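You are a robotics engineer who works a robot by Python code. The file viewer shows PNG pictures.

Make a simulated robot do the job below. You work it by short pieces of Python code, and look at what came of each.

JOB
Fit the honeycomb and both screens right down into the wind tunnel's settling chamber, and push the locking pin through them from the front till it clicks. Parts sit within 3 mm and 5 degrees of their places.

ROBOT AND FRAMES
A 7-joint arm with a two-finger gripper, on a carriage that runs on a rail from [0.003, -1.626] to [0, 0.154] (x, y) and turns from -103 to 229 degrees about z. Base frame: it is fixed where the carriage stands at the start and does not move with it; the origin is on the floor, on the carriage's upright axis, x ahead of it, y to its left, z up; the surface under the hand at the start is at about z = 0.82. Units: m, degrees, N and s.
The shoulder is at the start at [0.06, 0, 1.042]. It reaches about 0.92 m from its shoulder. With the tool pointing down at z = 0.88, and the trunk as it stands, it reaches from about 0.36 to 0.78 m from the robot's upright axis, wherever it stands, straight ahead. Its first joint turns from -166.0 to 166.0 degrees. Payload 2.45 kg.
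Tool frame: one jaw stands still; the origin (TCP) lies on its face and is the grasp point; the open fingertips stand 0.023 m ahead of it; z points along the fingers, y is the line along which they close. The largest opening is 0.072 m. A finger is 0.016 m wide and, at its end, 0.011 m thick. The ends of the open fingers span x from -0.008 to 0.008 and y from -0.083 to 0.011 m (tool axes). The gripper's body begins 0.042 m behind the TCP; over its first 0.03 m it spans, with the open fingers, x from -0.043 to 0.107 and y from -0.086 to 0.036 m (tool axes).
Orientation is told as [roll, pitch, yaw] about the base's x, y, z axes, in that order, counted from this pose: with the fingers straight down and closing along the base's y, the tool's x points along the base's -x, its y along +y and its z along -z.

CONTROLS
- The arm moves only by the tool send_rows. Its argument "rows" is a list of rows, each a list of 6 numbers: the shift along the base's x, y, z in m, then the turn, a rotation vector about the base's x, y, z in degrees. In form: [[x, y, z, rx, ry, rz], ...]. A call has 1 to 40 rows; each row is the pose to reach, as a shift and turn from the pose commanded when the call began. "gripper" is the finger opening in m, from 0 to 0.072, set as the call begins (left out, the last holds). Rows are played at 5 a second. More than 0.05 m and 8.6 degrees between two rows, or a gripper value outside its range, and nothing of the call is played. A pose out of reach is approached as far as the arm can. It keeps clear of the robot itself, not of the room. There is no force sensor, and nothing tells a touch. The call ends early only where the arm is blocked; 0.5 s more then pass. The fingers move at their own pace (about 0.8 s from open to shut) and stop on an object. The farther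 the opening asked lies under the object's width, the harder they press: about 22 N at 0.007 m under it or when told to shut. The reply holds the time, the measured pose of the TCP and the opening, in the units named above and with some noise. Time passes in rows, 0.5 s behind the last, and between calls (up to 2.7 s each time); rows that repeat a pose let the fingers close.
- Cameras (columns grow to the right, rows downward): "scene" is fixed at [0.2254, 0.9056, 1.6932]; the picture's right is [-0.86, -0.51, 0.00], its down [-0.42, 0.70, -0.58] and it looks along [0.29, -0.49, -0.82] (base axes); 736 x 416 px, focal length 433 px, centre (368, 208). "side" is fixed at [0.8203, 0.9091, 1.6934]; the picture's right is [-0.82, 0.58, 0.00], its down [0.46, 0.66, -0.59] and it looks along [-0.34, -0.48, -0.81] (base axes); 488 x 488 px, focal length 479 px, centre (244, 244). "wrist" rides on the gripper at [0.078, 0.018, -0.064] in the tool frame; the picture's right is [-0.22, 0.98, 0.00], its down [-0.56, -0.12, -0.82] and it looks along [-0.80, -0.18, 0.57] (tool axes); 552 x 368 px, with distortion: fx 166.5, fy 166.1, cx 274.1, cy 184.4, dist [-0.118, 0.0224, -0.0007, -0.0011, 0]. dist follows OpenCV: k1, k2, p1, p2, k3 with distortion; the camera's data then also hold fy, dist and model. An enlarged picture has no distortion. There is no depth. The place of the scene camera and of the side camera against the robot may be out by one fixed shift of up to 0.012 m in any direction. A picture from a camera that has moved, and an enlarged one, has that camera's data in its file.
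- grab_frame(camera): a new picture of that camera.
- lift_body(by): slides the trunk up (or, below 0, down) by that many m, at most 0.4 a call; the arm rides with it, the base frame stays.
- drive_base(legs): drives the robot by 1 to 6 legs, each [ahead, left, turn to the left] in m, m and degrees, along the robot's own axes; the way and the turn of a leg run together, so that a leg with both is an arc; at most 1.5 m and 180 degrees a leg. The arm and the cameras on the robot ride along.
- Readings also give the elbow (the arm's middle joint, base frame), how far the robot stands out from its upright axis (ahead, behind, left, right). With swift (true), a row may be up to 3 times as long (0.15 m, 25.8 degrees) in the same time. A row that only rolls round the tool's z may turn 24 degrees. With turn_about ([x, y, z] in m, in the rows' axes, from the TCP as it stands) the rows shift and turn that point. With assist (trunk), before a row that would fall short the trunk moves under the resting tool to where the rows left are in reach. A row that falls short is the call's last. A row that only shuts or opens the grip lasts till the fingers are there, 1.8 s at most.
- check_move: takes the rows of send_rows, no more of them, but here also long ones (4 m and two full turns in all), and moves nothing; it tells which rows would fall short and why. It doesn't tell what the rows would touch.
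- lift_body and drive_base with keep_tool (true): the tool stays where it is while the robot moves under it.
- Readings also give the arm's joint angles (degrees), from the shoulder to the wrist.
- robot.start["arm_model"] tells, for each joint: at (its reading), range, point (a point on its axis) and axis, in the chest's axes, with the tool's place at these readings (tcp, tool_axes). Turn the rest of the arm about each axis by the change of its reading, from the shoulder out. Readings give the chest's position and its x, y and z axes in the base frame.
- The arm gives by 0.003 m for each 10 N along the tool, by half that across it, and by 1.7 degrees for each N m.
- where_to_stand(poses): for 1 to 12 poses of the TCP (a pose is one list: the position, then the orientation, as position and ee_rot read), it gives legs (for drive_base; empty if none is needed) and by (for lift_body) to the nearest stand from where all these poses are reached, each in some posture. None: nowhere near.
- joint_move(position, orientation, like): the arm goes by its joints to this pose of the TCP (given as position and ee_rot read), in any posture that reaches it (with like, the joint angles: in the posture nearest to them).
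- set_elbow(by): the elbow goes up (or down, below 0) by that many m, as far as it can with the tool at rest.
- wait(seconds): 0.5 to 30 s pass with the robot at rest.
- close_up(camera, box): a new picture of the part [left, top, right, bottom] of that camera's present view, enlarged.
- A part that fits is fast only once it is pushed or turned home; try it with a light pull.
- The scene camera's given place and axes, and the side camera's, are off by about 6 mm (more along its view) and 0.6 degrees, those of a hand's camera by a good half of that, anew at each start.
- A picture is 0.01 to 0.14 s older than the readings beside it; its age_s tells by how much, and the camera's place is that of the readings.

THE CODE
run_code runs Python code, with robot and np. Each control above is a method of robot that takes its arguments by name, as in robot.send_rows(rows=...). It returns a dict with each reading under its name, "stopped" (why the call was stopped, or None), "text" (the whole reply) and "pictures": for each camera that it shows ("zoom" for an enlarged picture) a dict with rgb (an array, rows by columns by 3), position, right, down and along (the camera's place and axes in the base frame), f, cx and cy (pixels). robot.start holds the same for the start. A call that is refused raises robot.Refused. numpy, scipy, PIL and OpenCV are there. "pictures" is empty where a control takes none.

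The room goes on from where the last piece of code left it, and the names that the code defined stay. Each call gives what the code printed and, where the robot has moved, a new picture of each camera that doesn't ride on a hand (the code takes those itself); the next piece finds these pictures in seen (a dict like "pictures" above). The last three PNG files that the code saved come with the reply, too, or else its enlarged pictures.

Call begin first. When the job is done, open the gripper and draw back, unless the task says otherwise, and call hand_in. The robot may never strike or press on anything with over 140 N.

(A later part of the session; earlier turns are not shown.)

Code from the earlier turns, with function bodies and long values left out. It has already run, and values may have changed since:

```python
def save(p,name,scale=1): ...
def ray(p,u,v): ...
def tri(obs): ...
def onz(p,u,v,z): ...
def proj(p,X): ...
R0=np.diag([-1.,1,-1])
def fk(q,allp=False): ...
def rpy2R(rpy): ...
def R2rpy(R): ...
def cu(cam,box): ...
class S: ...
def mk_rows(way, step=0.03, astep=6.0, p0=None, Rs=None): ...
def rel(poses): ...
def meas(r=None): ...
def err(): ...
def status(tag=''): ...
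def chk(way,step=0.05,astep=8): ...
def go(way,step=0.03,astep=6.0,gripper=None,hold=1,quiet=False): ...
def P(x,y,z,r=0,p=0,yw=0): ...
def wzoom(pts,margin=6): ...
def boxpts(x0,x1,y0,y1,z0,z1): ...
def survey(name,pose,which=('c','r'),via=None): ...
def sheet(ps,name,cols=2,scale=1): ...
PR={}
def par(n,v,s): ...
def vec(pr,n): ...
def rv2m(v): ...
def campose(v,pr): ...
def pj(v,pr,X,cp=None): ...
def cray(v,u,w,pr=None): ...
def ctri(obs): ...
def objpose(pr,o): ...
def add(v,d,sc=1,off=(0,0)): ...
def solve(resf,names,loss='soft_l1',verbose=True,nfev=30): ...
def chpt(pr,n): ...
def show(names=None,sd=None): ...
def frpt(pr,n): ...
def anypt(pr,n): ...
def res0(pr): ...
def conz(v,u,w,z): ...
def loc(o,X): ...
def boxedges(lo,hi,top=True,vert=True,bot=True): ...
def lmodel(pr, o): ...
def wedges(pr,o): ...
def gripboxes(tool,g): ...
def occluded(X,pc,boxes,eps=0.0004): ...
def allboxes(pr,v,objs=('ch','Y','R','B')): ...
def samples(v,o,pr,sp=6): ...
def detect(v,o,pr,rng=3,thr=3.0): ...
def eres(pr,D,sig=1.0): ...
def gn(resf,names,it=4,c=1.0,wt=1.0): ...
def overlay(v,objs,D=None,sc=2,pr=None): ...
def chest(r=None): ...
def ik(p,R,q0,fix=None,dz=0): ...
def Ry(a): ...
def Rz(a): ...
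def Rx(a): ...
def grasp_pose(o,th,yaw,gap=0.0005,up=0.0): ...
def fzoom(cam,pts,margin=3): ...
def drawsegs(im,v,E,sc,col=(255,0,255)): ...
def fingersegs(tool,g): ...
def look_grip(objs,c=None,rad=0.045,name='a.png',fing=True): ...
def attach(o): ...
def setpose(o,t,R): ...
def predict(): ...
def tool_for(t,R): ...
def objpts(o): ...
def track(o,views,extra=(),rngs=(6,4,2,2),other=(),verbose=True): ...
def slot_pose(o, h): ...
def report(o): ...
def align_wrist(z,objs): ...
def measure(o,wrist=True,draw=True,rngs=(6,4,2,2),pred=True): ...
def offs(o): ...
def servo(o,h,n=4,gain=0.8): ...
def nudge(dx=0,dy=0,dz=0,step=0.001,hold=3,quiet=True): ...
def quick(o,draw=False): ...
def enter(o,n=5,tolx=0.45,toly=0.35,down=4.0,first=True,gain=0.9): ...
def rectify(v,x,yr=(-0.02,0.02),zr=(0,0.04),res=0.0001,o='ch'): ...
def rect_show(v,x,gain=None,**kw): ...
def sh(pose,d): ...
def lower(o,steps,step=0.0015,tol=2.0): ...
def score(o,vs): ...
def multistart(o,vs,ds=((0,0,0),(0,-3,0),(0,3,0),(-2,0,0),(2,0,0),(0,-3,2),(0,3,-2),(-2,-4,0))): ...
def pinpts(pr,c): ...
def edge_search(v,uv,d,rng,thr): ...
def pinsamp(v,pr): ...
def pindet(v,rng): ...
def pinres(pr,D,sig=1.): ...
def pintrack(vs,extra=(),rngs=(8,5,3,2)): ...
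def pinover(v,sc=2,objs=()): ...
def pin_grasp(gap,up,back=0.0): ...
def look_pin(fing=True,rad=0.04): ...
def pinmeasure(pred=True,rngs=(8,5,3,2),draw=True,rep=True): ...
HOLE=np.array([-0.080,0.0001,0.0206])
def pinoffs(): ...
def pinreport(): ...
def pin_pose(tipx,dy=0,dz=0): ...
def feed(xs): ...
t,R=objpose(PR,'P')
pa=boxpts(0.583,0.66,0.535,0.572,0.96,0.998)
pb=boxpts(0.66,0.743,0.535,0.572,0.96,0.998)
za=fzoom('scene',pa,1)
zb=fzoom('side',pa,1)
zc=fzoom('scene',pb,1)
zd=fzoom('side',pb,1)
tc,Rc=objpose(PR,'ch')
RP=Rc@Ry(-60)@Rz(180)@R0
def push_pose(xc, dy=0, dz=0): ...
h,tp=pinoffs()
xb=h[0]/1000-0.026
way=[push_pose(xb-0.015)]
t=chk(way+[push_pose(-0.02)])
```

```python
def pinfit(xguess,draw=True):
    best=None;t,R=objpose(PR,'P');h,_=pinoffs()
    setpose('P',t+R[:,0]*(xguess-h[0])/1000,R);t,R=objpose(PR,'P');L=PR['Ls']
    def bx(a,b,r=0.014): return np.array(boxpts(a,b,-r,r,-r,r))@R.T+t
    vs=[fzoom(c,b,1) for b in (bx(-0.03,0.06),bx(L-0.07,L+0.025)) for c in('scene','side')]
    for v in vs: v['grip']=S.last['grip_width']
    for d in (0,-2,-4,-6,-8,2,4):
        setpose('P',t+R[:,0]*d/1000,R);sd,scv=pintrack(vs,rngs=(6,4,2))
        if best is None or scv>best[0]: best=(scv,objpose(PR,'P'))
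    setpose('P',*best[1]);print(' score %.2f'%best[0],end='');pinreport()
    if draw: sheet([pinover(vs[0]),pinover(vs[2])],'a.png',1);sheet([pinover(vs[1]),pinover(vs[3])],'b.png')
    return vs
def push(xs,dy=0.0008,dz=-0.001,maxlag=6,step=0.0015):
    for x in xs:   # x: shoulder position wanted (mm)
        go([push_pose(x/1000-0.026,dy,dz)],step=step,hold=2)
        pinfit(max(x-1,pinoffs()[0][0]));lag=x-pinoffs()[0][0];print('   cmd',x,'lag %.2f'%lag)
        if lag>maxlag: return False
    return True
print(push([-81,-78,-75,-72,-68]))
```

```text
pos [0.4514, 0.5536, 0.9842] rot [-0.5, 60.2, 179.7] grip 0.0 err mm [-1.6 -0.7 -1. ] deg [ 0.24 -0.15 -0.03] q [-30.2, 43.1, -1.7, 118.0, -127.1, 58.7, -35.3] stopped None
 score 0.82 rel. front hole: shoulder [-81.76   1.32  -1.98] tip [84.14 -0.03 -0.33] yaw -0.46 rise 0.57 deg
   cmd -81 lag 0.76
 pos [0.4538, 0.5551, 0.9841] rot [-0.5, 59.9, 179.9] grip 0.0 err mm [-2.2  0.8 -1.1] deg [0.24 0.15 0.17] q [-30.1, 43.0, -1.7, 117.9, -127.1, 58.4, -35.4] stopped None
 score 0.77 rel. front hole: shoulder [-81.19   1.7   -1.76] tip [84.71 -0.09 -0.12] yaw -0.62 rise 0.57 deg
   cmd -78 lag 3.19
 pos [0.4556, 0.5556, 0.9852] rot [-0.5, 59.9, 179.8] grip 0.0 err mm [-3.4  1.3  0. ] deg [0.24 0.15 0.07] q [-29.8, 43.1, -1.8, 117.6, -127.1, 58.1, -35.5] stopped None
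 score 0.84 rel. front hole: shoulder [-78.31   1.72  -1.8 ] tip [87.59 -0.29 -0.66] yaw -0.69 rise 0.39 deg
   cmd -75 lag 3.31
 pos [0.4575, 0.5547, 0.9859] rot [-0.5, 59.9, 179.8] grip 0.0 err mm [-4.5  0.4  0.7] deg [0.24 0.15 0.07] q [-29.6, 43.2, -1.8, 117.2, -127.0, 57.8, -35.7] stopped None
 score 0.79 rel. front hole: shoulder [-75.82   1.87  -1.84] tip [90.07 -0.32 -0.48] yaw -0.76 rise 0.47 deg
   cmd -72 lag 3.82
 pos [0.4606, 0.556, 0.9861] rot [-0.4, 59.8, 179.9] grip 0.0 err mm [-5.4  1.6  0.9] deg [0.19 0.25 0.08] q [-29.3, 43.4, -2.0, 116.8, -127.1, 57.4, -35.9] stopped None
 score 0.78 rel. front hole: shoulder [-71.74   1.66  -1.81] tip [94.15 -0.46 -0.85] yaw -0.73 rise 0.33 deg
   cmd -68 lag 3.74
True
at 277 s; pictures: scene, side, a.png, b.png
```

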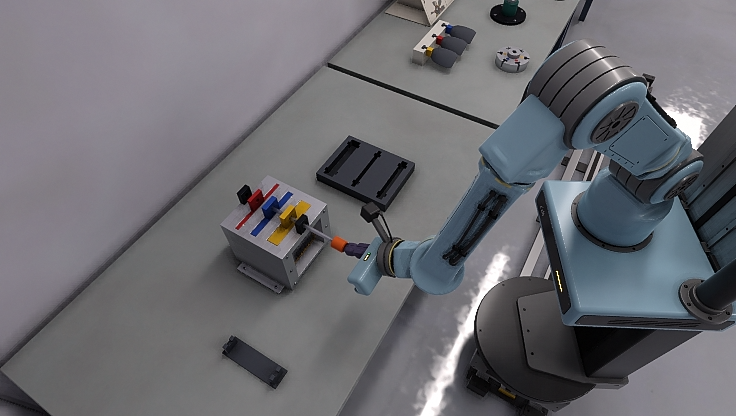

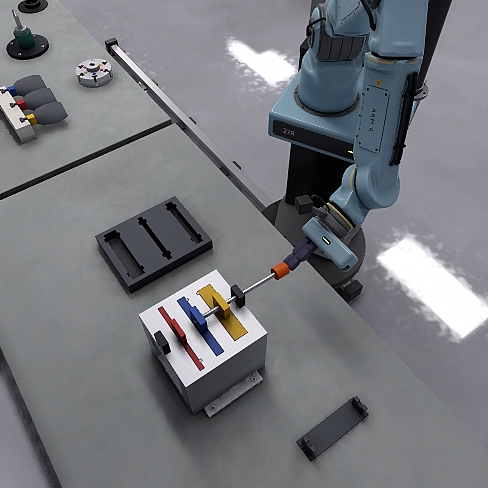

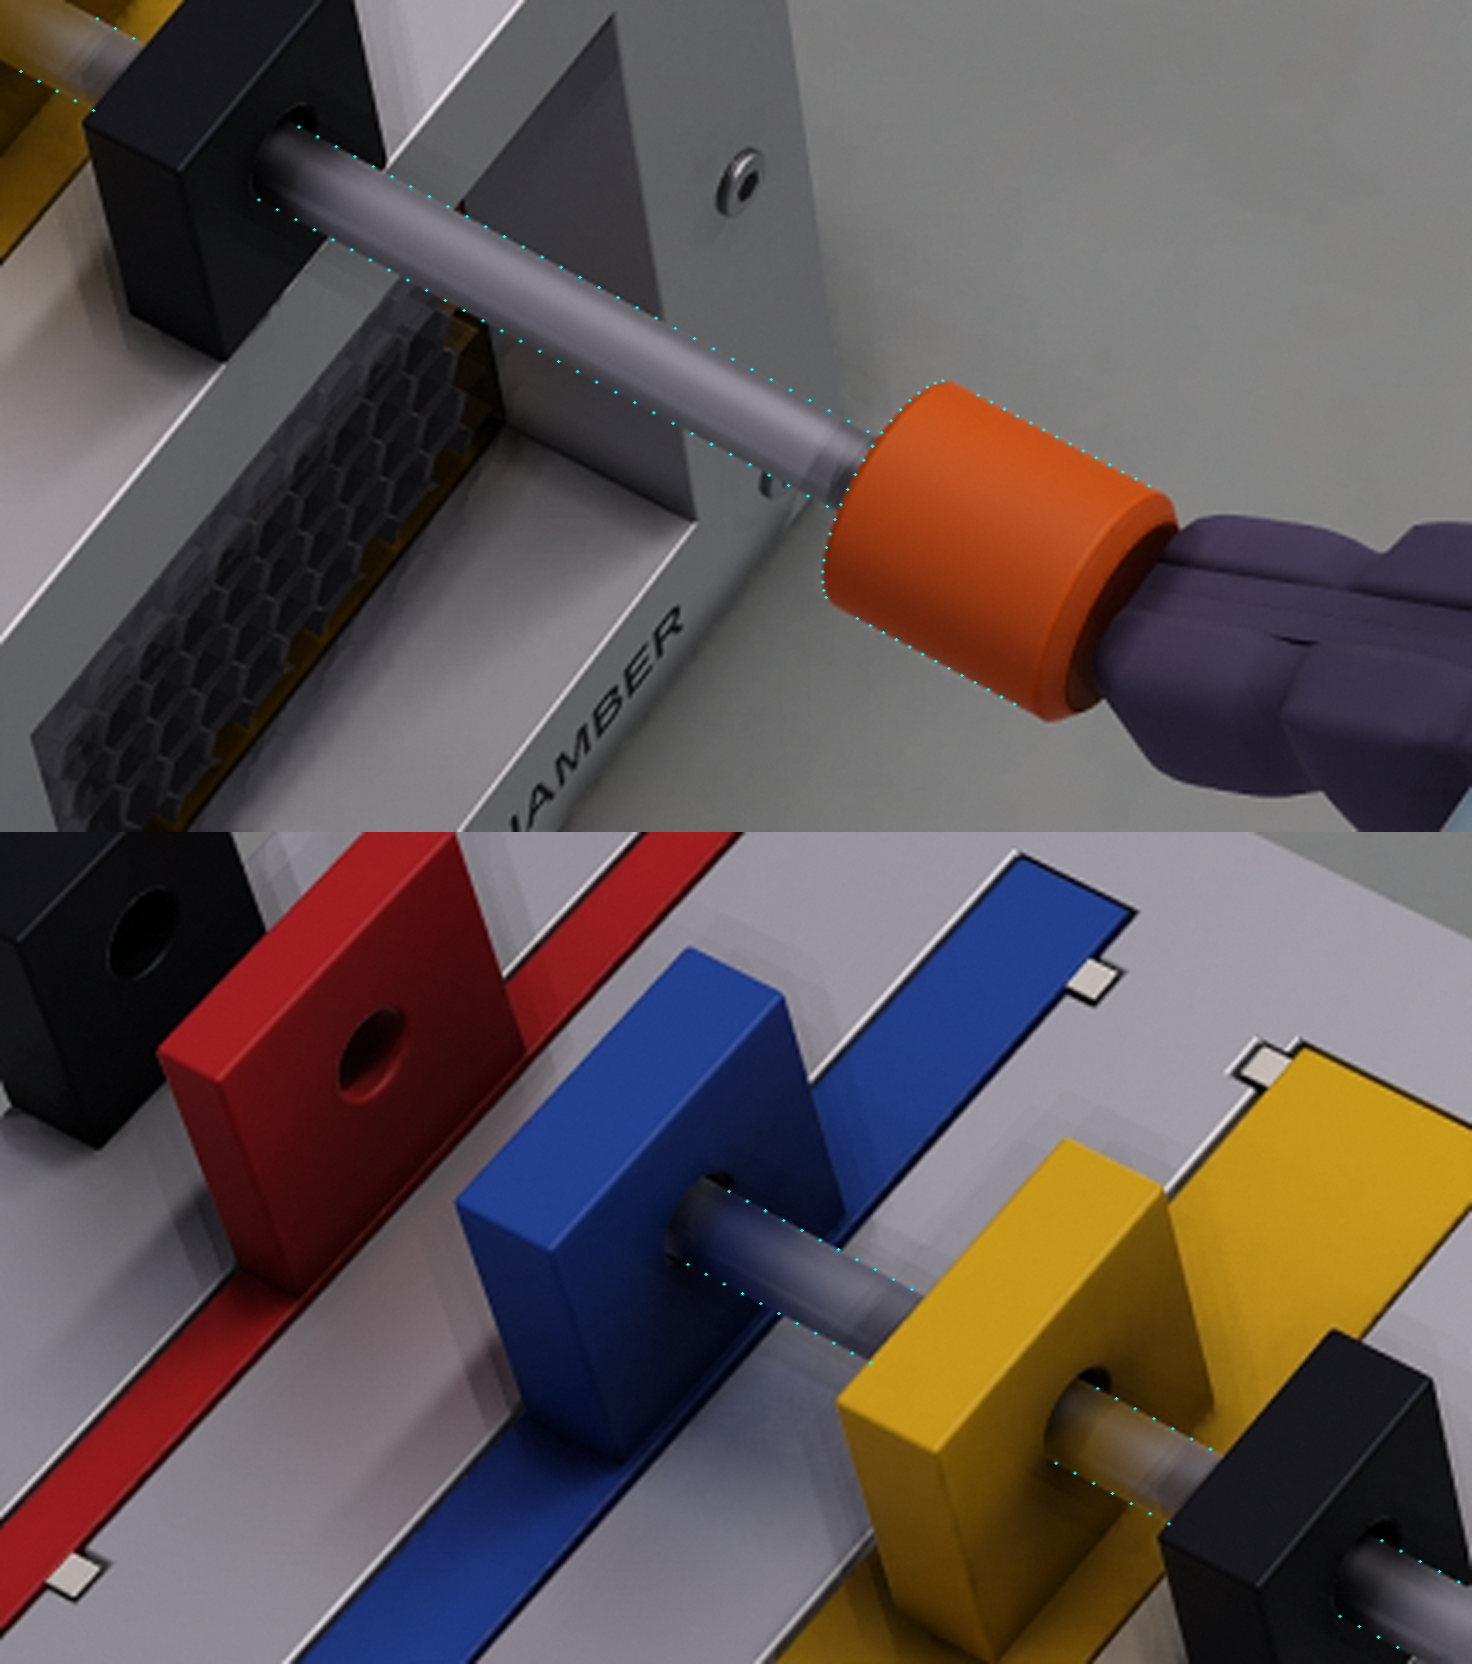

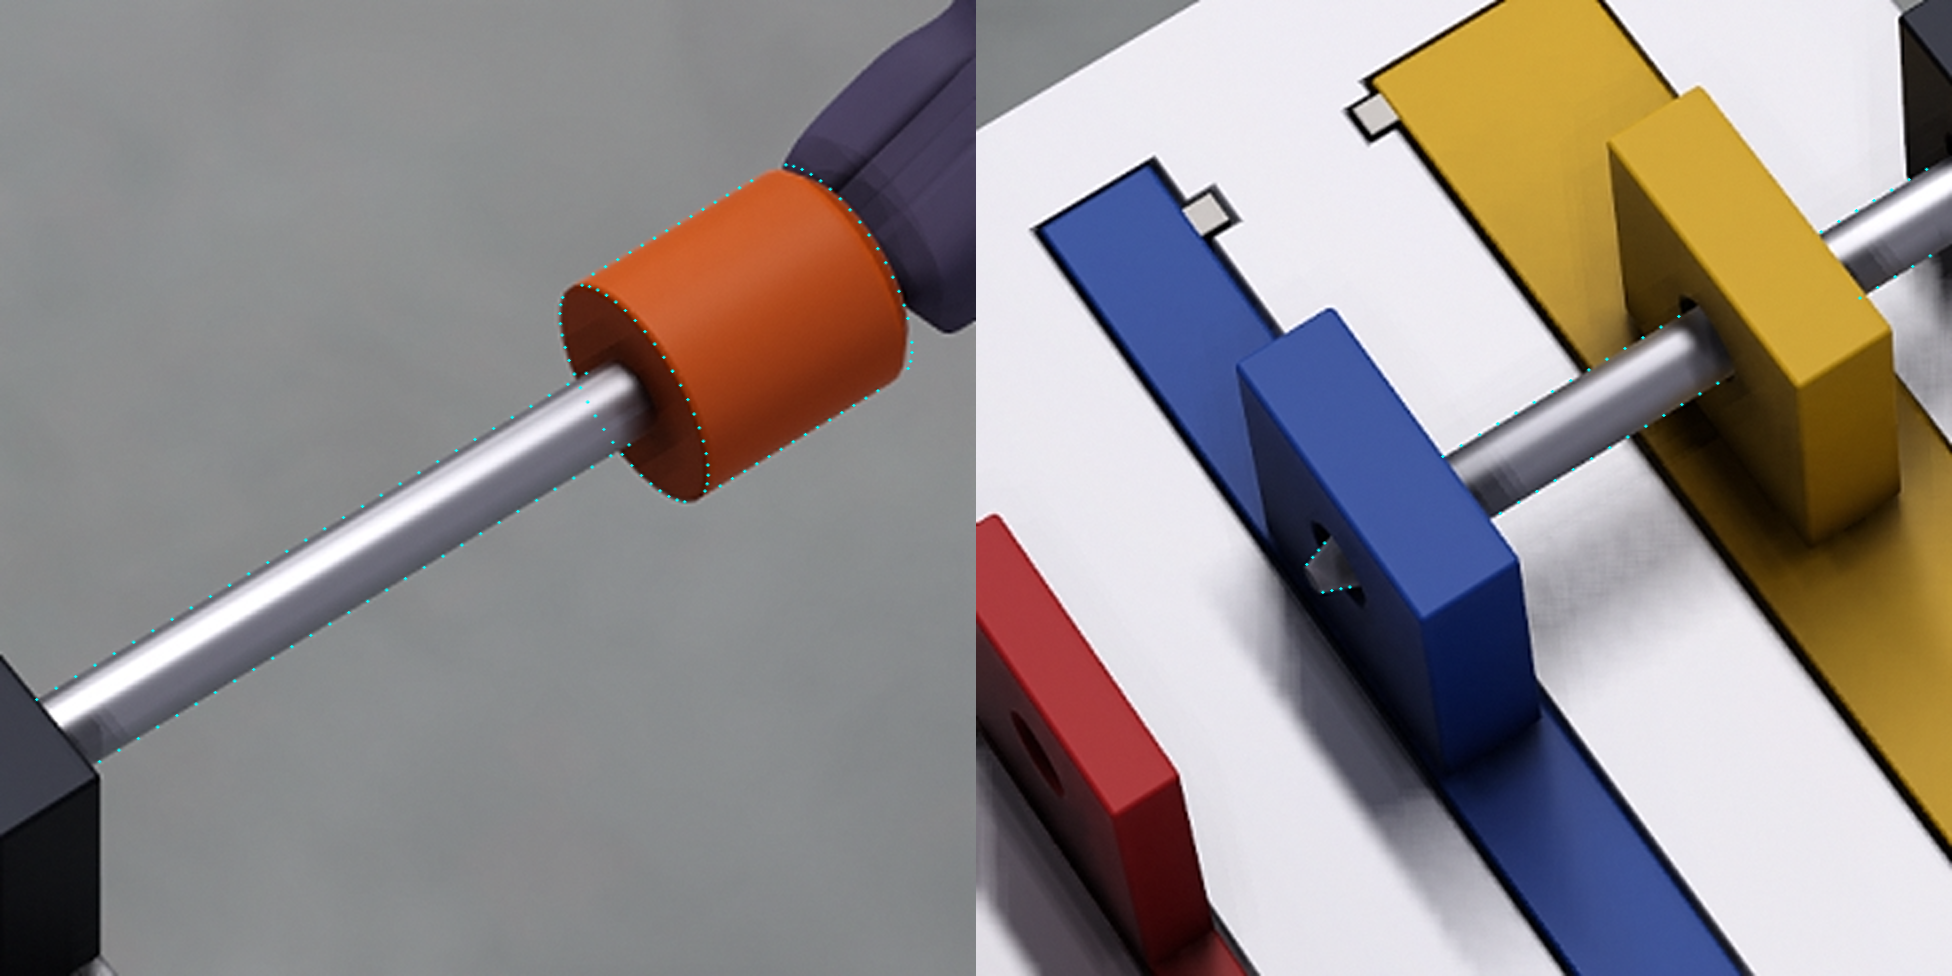

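```python
print(push([-62,-55,-48,-43,-38,-32,-26,-20],dy=-0.0002,dz=-0.001,maxlag=8))
```

```text
pos [0.4695, 0.5544, 0.9855] rot [-0.6, 59.9, 179.9] grip 0.0 err mm [-2.5  1.   0.3] deg [0.29 0.15 0.26] q [-28.7, 43.6, -2.2, 116.2, -127.5, 56.8, -35.9] stopped None
 score 0.74 rel. front hole: shoulder [-65.17   1.24  -1.7 ] tip [100.73  -0.11   0.07] yaw -0.47 rise 0.61 deg
   cmd -62 lag 3.17
 pos [0.4744, 0.5551, 0.9848] rot [-0.5, 60.1, 179.8] grip 0.0 err mm [-4.6  1.7 -0.4] deg [ 0.24 -0.05  0.07] q [-28.3, 43.9, -2.3, 115.4, -127.6, 56.4, -36.1] stopped None
 score 0.86 rel. front hole: shoulder [-59.38   1.67  -1.68] tip [106.52  -0.23   0.13] yaw -0.66 rise 0.63 deg
   cmd -55 lag 4.38
 pos [0.4834, 0.5559, 0.9854] rot [-0.5, 59.8, 180.1] grip 0.0 err mm [-2.6  2.5  0.2] deg [0.24 0.25 0.37] q [-27.6, 44.1, -2.6, 114.5, -127.8, 55.5, -36.4] stopped None
 score 0.86 rel. front hole: shoulder [-50.95   1.48  -1.45] tip [114.95  -0.34   0.07] yaw -0.63 rise 0.52 deg
   cmd -48 lag 2.95
 pos [0.4864, 0.5555, 0.9862] rot [-0.6, 60.0, 179.9] grip 0.0 err mm [-4.6  2.1  1. ] deg [0.29 0.05 0.26] q [-27.3, 44.3, -2.7, 114.0, -127.8, 55.2, -36.6] stopped None
 score 0.81 rel. front hole: shoulder [-47.09   1.55  -1.48] tip [118.81  -0.38   0.32] yaw -0.67 rise 0.62 deg
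   cmd -43 lag 4.09
 pos [0.4929, 0.5551, 0.9854] rot [-0.6, 60.0, 179.9] grip 0.0 err mm [-3.1  1.7  0.2] deg [0.29 0.05 0.26] q [-26.8, 44.5, -2.8, 113.4, -128.0, 54.7, -36.7] stopped None
 score 0.85 rel. front hole: shoulder [-41.3    0.97  -1.44] tip [124.6   -0.28   0.26] yaw -0.43 rise 0.58 deg
   cmd -38 lag 3.30
 pos [0.4976, 0.5549, 0.9859] rot [-0.6, 60.0, 179.9] grip 0.0 err mm [-4.4  1.4  0.7] deg [0.29 0.05 0.26] q [-26.4, 44.8, -3.0, 112.7, -127.9, 54.2, -37.0] stopped None
 score 0.83 rel. front hole: shoulder [-36.22   1.17  -1.62] tip [129.68  -0.9   -0.34] yaw -0.72 rise 0.44 deg
   cmd -32 lag 4.22
 pos [0.5061, 0.5544, 0.9871] rot [-0.6, 60.0, 179.9] grip 0.0 err mm [-1.9  0.9  1.9] deg [0.29 0.05 0.26] q [-25.9, 45.0, -3.1, 111.9, -127.9, 53.5, -37.2] stopped None
 score 0.81 rel. front hole: shoulder [-30.22   1.26  -1.49] tip [135.68  -0.79  -0.05] yaw -0.71 rise 0.50 deg
   cmd -26 lag 4.22
 pos [0.5106, 0.5553, 0.9857] rot [-0.6, 60.0, 179.8] grip 0.0 err mm [-3.4  1.8  0.5] deg [0.29 0.05 0.16] q [-25.4, 45.3, -3.3, 111.1, -127.9, 53.0, -37.5] stopped None
 score 0.83 rel. front hole: shoulder [-23.84   1.08  -1.29] tip [142.06  -0.55   0.54] yaw -0.56 rise 0.63 deg
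   cmd -20 lag 3.84
True
at 288 s; pictures: scene, side, a.png, b.png
```

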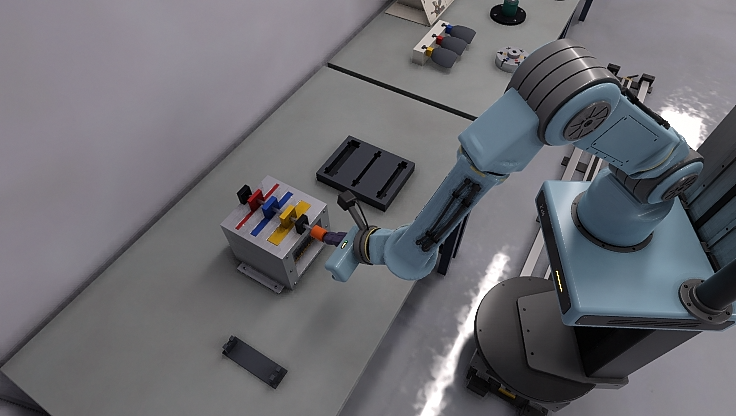

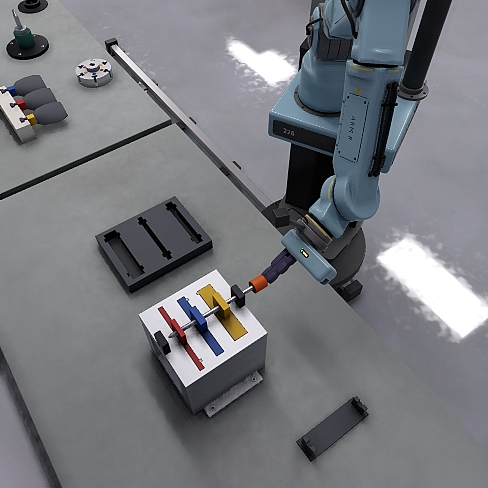

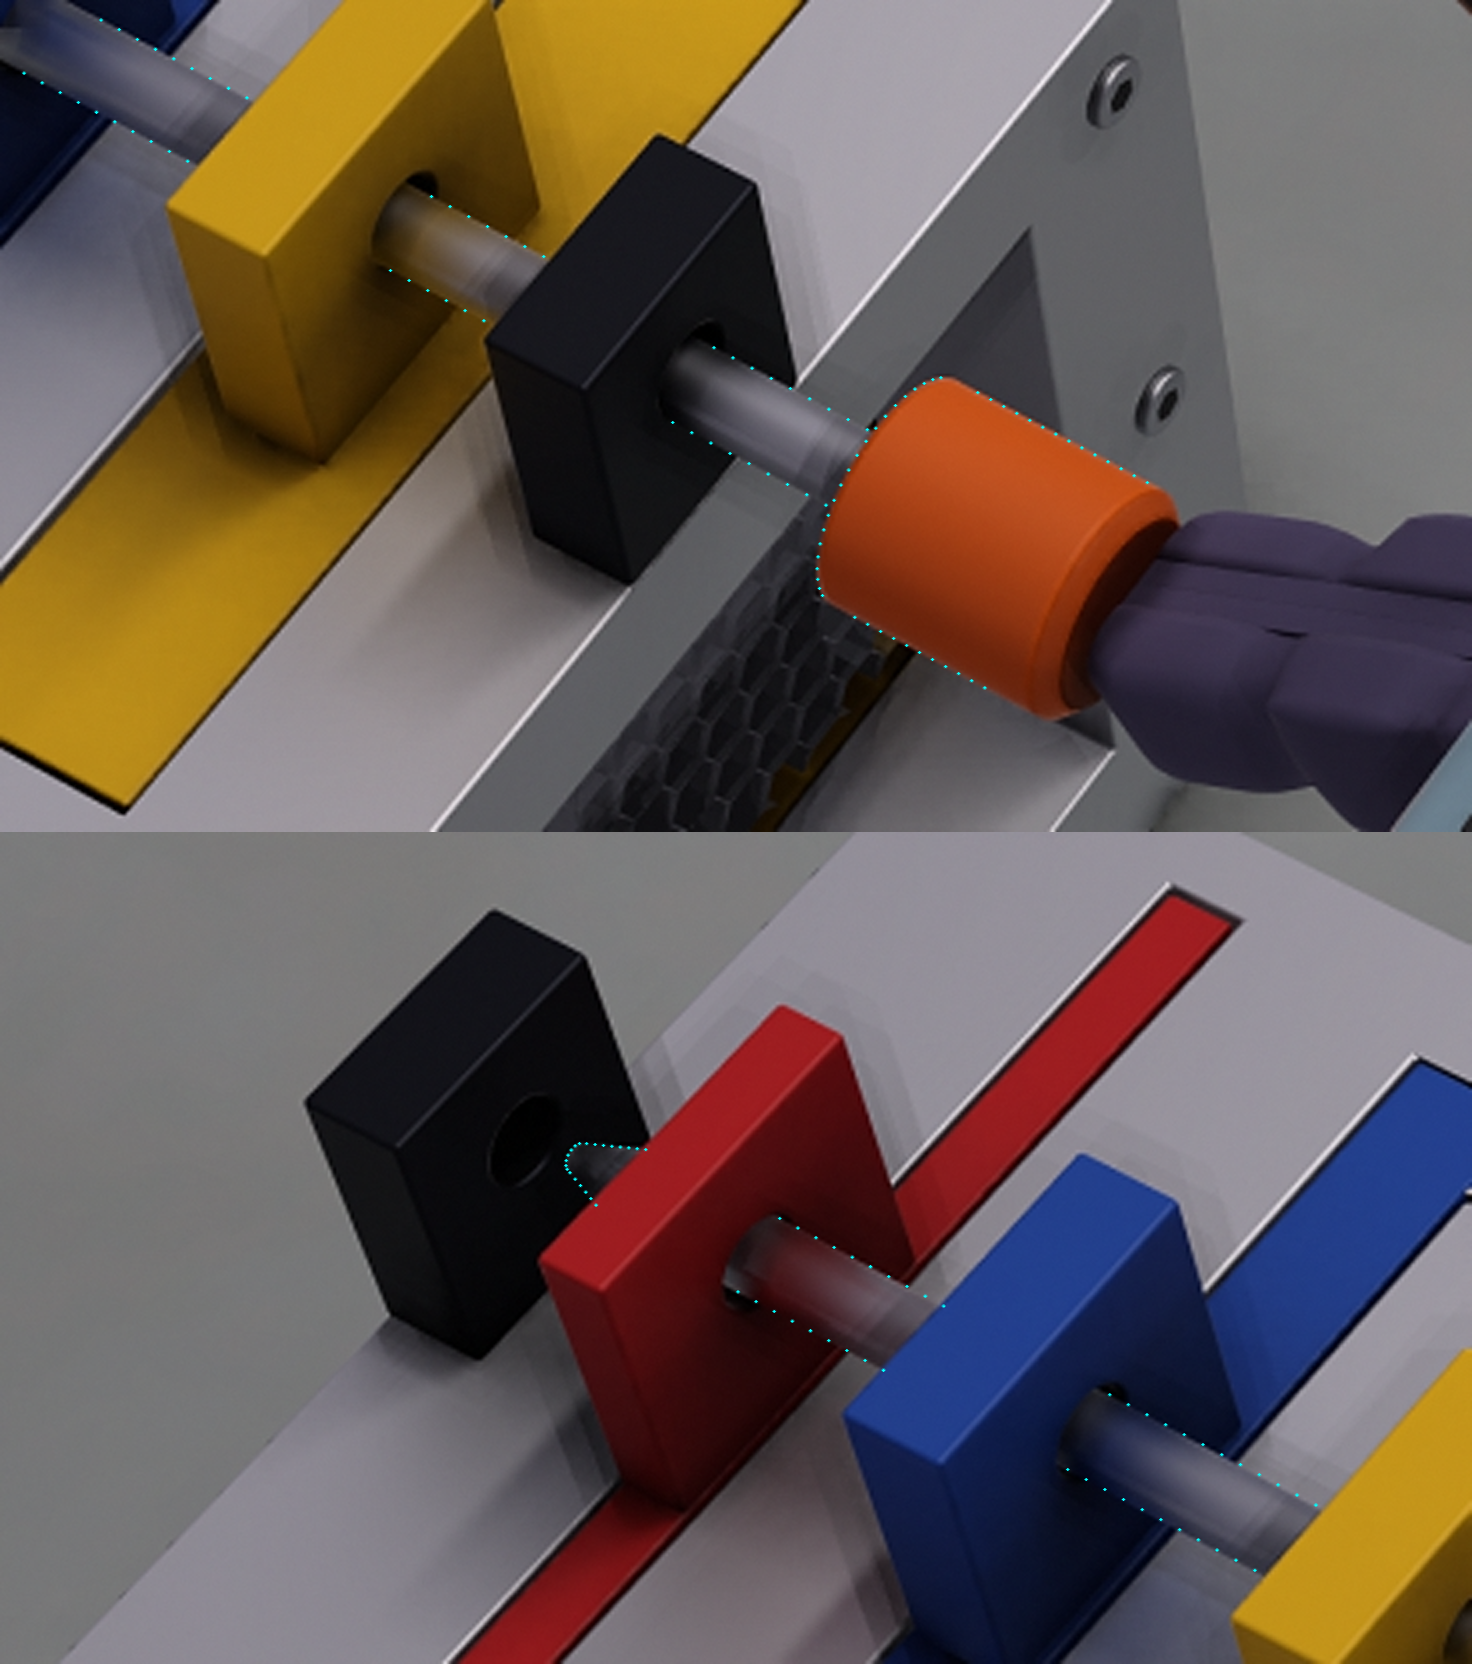

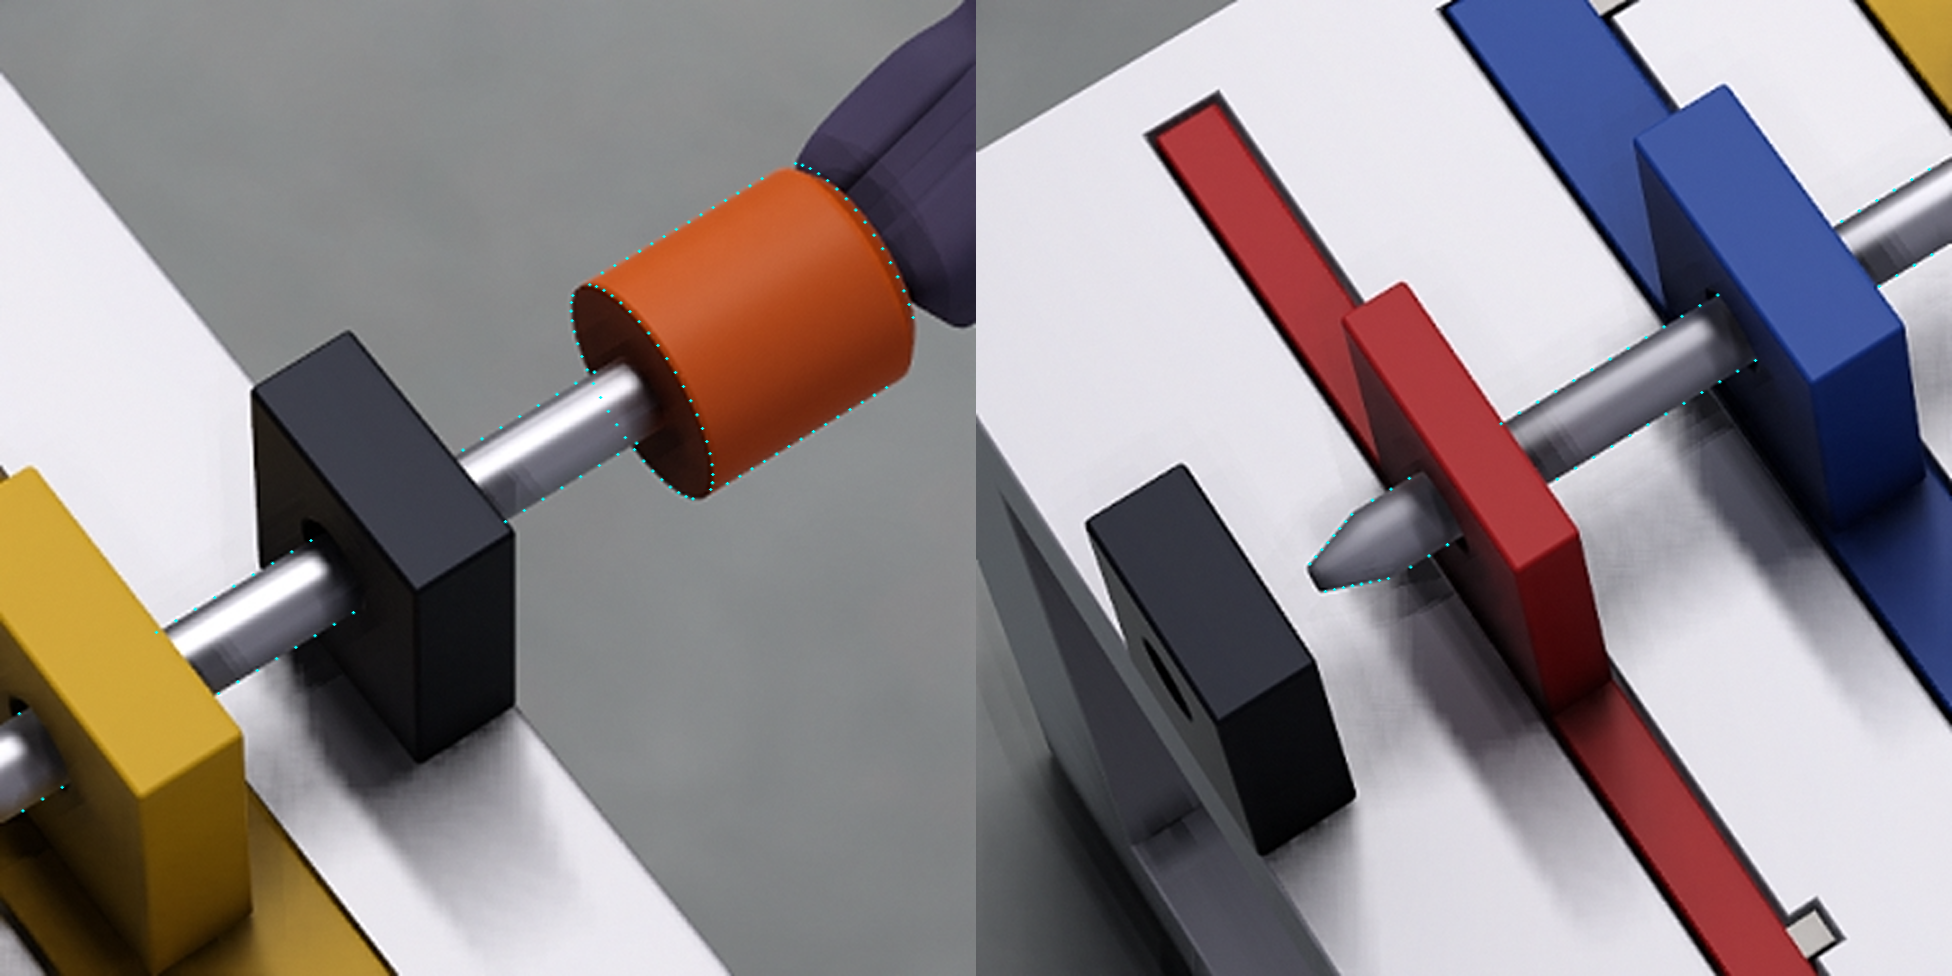

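```python
print(push([-16,-12,-9,-6,-4,-2,0,2,4,6],dy=-0.0005,dz=-0.001,maxlag=8,step=0.001))
```

```text
pos [0.5132, 0.5554, 0.9866] rot [-0.7, 60.0, 179.8] grip 0.0 err mm [-4.8  2.2  1.4] deg [0.34 0.05 0.24] q [-25.1, 45.5, -3.3, 110.7, -128.0, 52.6, -37.6] stopped None
 score 0.75 rel. front hole: shoulder [-19.74   0.8   -1.27] tip [146.16  -0.35   0.68] yaw -0.40 rise 0.68 deg
   cmd -16 lag 3.74
 pos [0.5177, 0.5543, 0.9859] rot [-0.7, 60.0, 179.8] grip 0.0 err mm [-4.3  1.1  0.7] deg [0.34 0.05 0.24] q [-24.7, 45.6, -3.4, 110.1, -127.9, 52.1, -37.8] stopped None
 score 0.79 rel. front hole: shoulder [-15.42   0.78  -1.33] tip [150.48  -0.42   0.62] yaw -0.42 rise 0.68 deg
   cmd -12 lag 3.42
 pos [0.521, 0.5551, 0.986] rot [-0.6, 60.0, 179.9] grip 0.0 err mm [-4.   1.9  0.8] deg [0.29 0.05 0.26] q [-24.5, 45.8, -3.5, 109.7, -127.8, 51.8, -38.0] stopped None
 score 0.71 rel. front hole: shoulder [-12.79   1.09  -1.23] tip [153.11  -0.62   0.64] yaw -0.59 rise 0.65 deg
   cmd -9 lag 3.79
 pos [0.524, 0.5548, 0.9869] rot [-0.6, 60.0, 179.9] grip 0.0 err mm [-4.   1.6  1.7] deg [0.29 0.05 0.26] q [-24.3, 45.9, -3.6, 109.3, -127.8, 51.5, -38.2] stopped None
 score 0.82 rel. front hole: shoulder [-9.9   0.98 -1.13] tip [156.    -0.97   0.16] yaw -0.67 rise 0.45 deg
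   cmd -6 lag 3.90
 pos [0.5256, 0.5554, 0.9861] rot [-0.6, 60.0, 179.9] grip 0.0 err mm [-4.4  2.2  0.9] deg [0.29 0.05 0.26] q [-24.2, 46.0, -3.6, 109.0, -127.7, 51.4, -38.4] stopped None
 score 0.81 rel. front hole: shoulder [-8.08  0.9  -1.2 ] tip [157.82  -0.97   0.09] yaw -0.65 rise 0.45 deg
   cmd -4 lag 4.08
 pos [0.5276, 0.5541, 0.9862] rot [-0.6, 60.2, 179.8] grip 0.0 err mm [-4.4  0.9  1. ] deg [ 0.29 -0.15  0.16] q [-24.1, 46.2, -3.7, 108.7, -127.8, 51.4, -38.4] stopped None
 score 0.75 rel. front hole: shoulder [-6.4   1.02 -1.19] tip [159.5   -1.33  -0.19] yaw -0.81 rise 0.34 deg
   cmd -2 lag 4.40
 pos [0.5306, 0.5548, 0.9862] rot [-0.6, 60.0, 179.8] grip 0.0 err mm [-3.4  1.5  1. ] deg [0.29 0.05 0.16] q [-23.8, 46.3, -3.7, 108.3, -127.6, 50.9, -38.6] stopped None
 score 0.77 rel. front hole: shoulder [-3.45  0.9  -1.18] tip [162.43  -2.16  -2.19] yaw -1.05 rise -0.35 deg
   cmd 0 lag 3.45
 pos [0.5324, 0.5558, 0.9852] rot [-0.6, 60.0, 179.8] grip 0.0 err mm [-3.6  2.5 -0. ] deg [0.29 0.05 0.16] q [-23.7, 46.3, -3.7, 108.1, -127.5, 50.8, -38.7] stopped None
 score 0.77 rel. front hole: shoulder [-1.32  0.4  -2.13] tip [164.57  -2.69  -2.89] yaw -1.07 rise -0.26 deg
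   cmd 2 lag 3.32
 pos [0.5344, 0.5544, 0.9859] rot [-0.6, 60.0, 179.9] grip 0.0 err mm [-3.6  1.1  0.7] deg [0.29 0.05 0.26] q [-23.6, 46.4, -3.8, 107.9, -127.7, 50.6, -38.7] stopped None
 score 0.69 rel. front hole: shoulder [-0.52  1.21 -0.52] tip [165.37  -1.47  -0.27] yaw -0.93 rise 0.08 deg
   cmd 4 lag 4.52
 pos [0.5345, 0.5544, 0.986] rot [-0.5, 60.0, 179.9] grip 0.0 err mm [-5.5  1.1  0.8] deg [0.24 0.05 0.17] q [-23.5, 46.4, -3.8, 107.8, -127.4, 50.4, -38.9] stopped None
 score 0.81 rel. front hole: shoulder [ 0.52  0.43 -1.87] tip [166.36   0.45   3.21] yaw 0.01 rise 1.75 deg
   cmd 6 lag 5.48
True
at 298 s; pictures: scene, side, a.png, b.png
```

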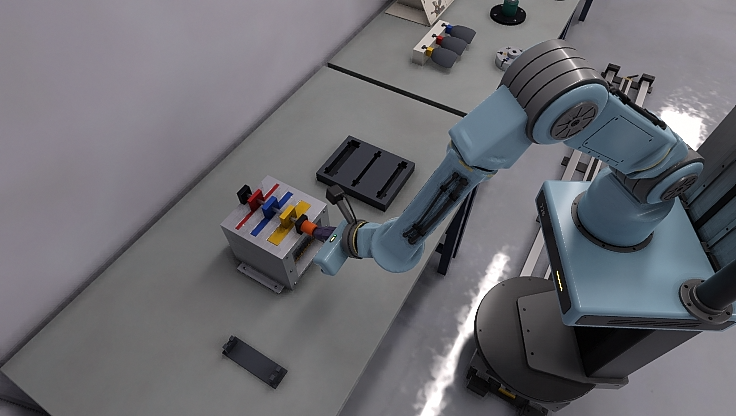

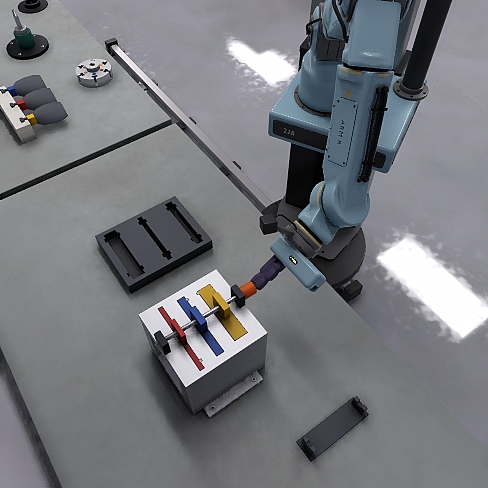

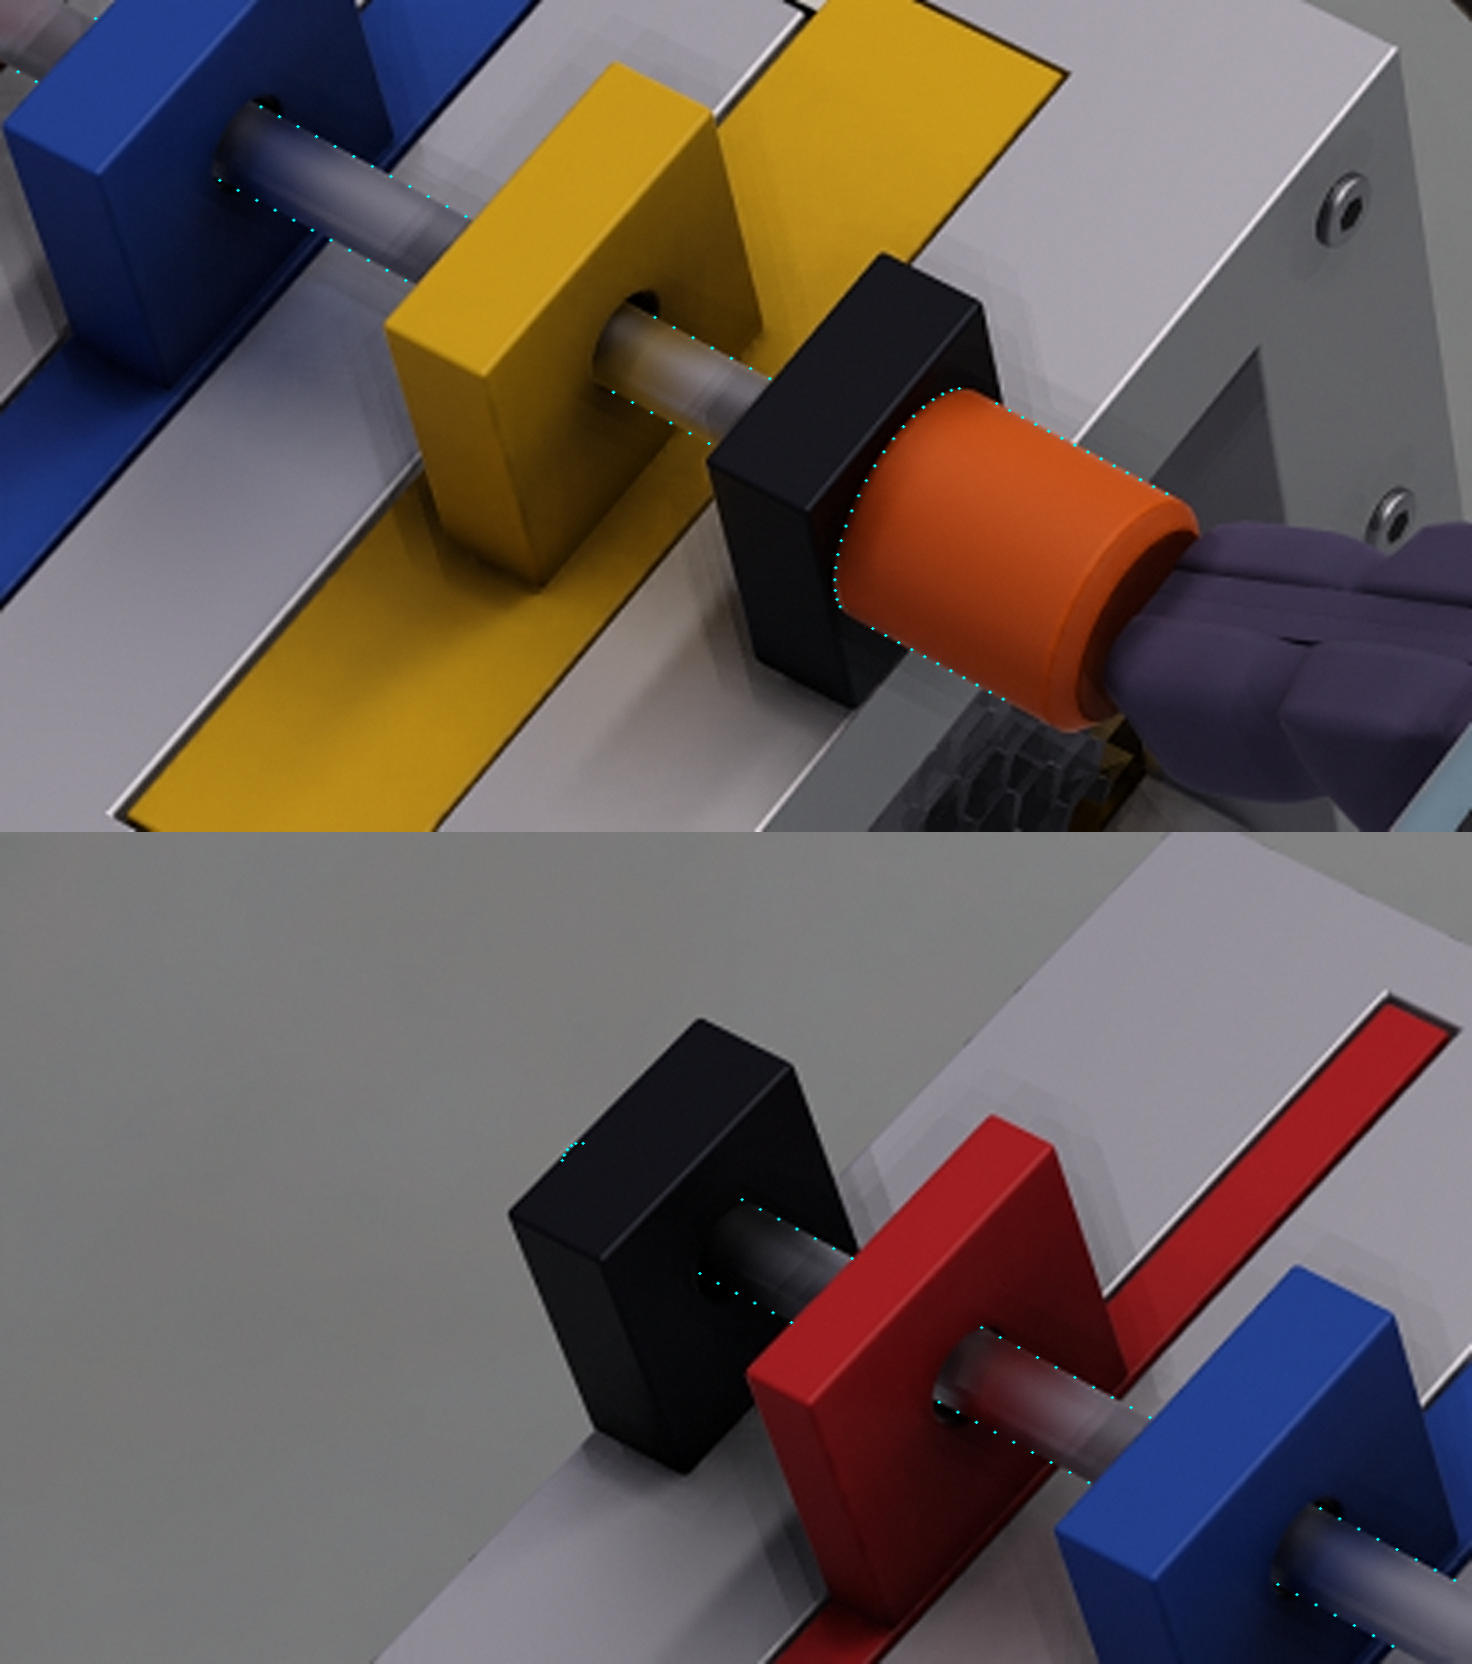

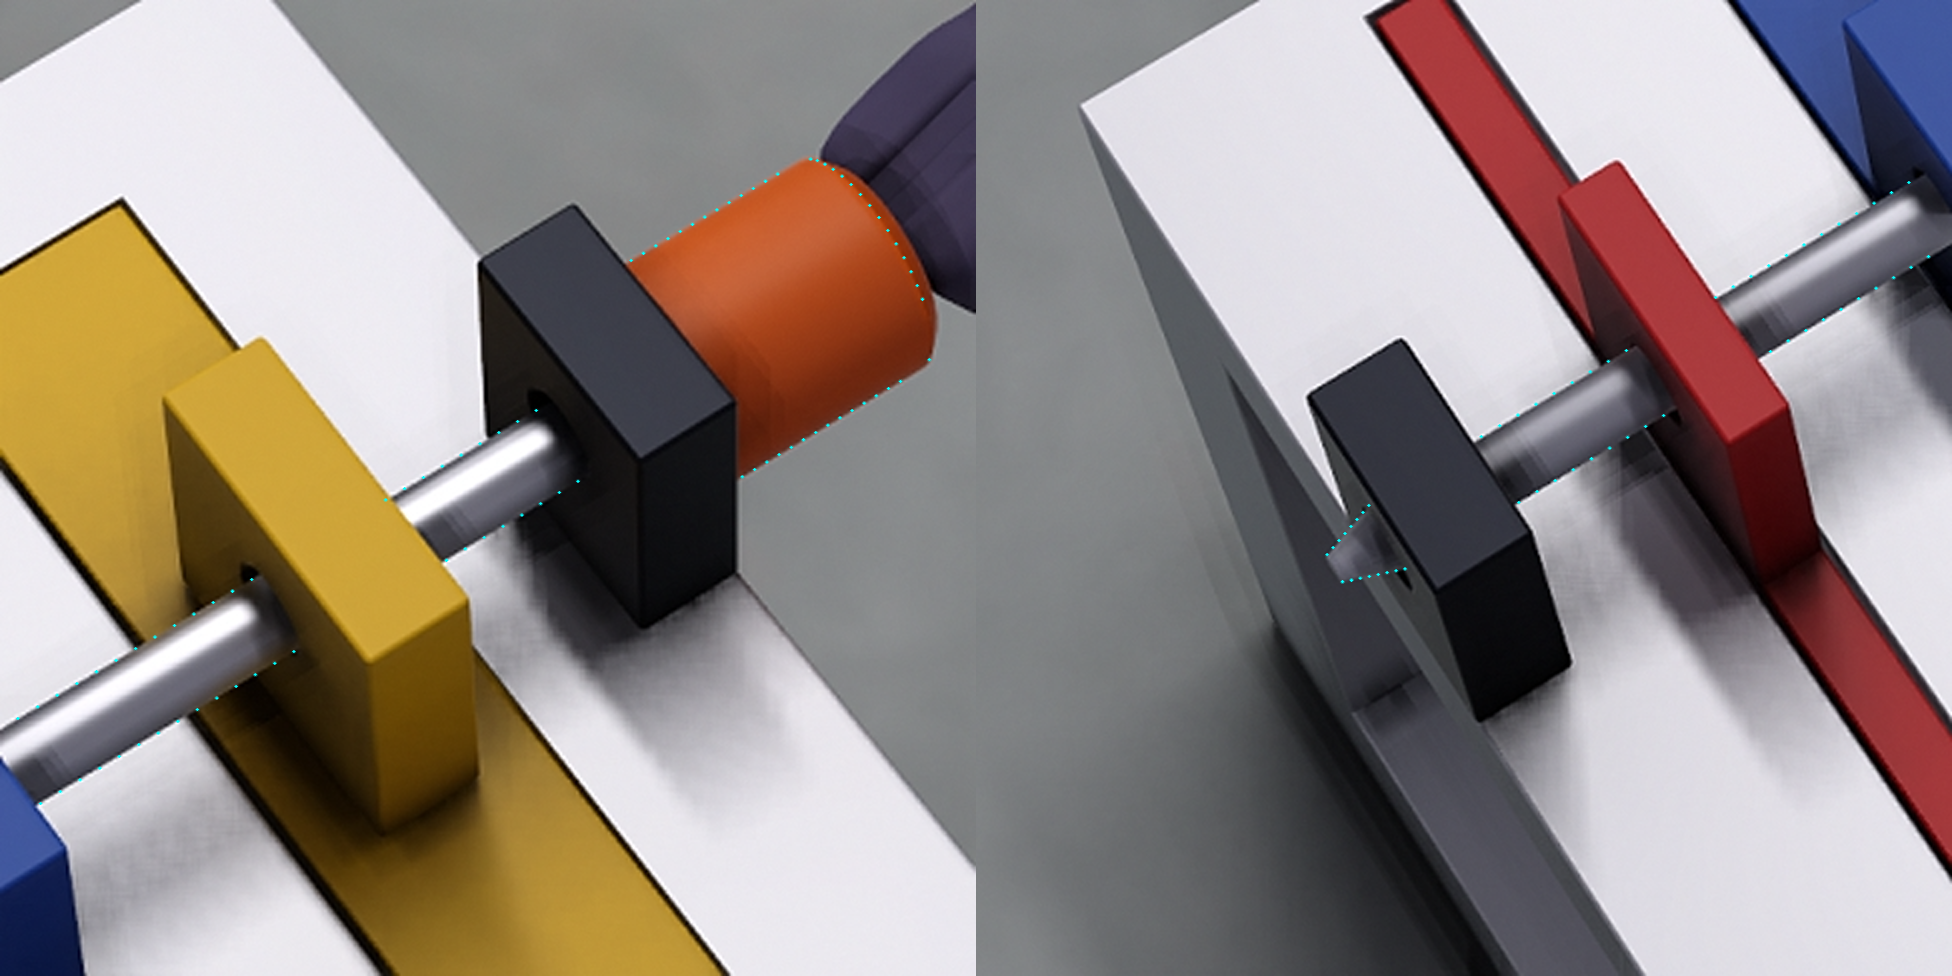

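```python
def pinx(draw=False):
    tc,Rc=objpose(PR,'ch');setpose('P',tc+Rc@(HOLE+[0,0.0008,-0.0009]),Rz(-0.55)@Ry(-0.3)@Rc)
    t,R=objpose(PR,'P');L=PR['Ls']
    def bx(a,b,r=0.014): return np.array(boxpts(a,b,-r,r,-r,r))@R.T+t
    vs=[fzoom(c,b,1) for b in (bx(-0.03,0.06),bx(L-0.07,L+0.025)) for c in('scene','side')]
    out=[]
    for sel in ([vs[0]],[vs[3]]):
        PR['P_t0']=t[0]
        for rng in (6,3,2):
            D=[d for v in sel for d in [pindet(v,rng)] if d];gn(lambda pr:pinres(pr,D,0.5*max(1,rng/3)),['P_t0'],it=2,wt=0.25)
        out.append(round((PR['P_t0']-t[0])*1000,2))
    print('  shoulder x by head rim / by tip:',out)
    if draw: sheet([pinover(vs[0]),pinover(vs[2])],'a.png',1);sheet([pinover(vs[1]),pinover(vs[3])],'b.png')
    return vs
pinx()
for x in (7.5,9,10.5):
    go([push_pose(x/1000-0.026,-0.0005,-0.0015)],step=0.0008,hold=2);vs=pinx()
for x in (3,-8):
    go([push_pose(x/1000-0.026,-0.0005,-0.001)],step=0.002,hold=2);vs=pinx(True)
z,w=wzoom(boxpts(0.555,0.63,0.53,0.578,0.96,1.0));save(z,'c.png',2)
```

```text
shoulder x by head rim / by tip: [np.float64(-0.33), np.float64(-0.61)]
 pos [0.5345, 0.5544, 0.9859] rot [-0.5, 60.1, 179.8] grip 0.0 err mm [-7.   1.1  1.2] deg [ 0.24 -0.05  0.07] q [-23.6, 46.5, -3.8, 107.7, -127.4, 50.5, -38.9] stopped None
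  shoulder x by head rim / by tip: [np.float64(-0.33), np.float64(-0.53)]
 pos [0.5345, 0.5544, 0.986] rot [-0.4, 60.0, 179.8] grip 0.0 err mm [-8.5  1.1  1.3] deg [ 0.19  0.05 -0.02] q [-23.5, 46.5, -3.8, 107.7, -127.4, 50.4, -38.9] stopped None
  shoulder x by head rim / by tip: [np.float64(-0.32), np.float64(-0.59)]
 pos [0.5346, 0.5544, 0.986] rot [-0.4, 60.0, 179.9] grip 0.0 err mm [-9.9  1.1  1.3] deg [0.19 0.05 0.08] q [-23.4, 46.5, -3.8, 107.7, -127.4, 50.3, -38.9] stopped None
  shoulder x by head rim / by tip: [np.float64(-0.31), np.float64(-0.52)]
 pos [0.5344, 0.5544, 0.9859] rot [-0.5, 60.0, 179.8] grip 0.0 err mm [-2.6  1.1  0.7] deg [0.24 0.05 0.07] q [-23.7, 46.4, -3.8, 107.9, -127.6, 50.6, -38.7] stopped None
  shoulder x by head rim / by tip: [np.float64(-0.3), np.float64(0.57)]
 pos [0.5274, 0.5537, 0.9842] rot [-0.5, 60.2, 179.7] grip 0.0 err mm [ 1.4  0.5 -1. ] deg [ 0.24 -0.15 -0.03] q [-24.2, 46.2, -3.8, 109.0, -127.9, 51.5, -38.0] stopped None
  shoulder x by head rim / by tip: [np.float64(-0.3), np.float64(-0.49)]
at 304 s; pictures: scene, side, a.png, b.png, c.png
```

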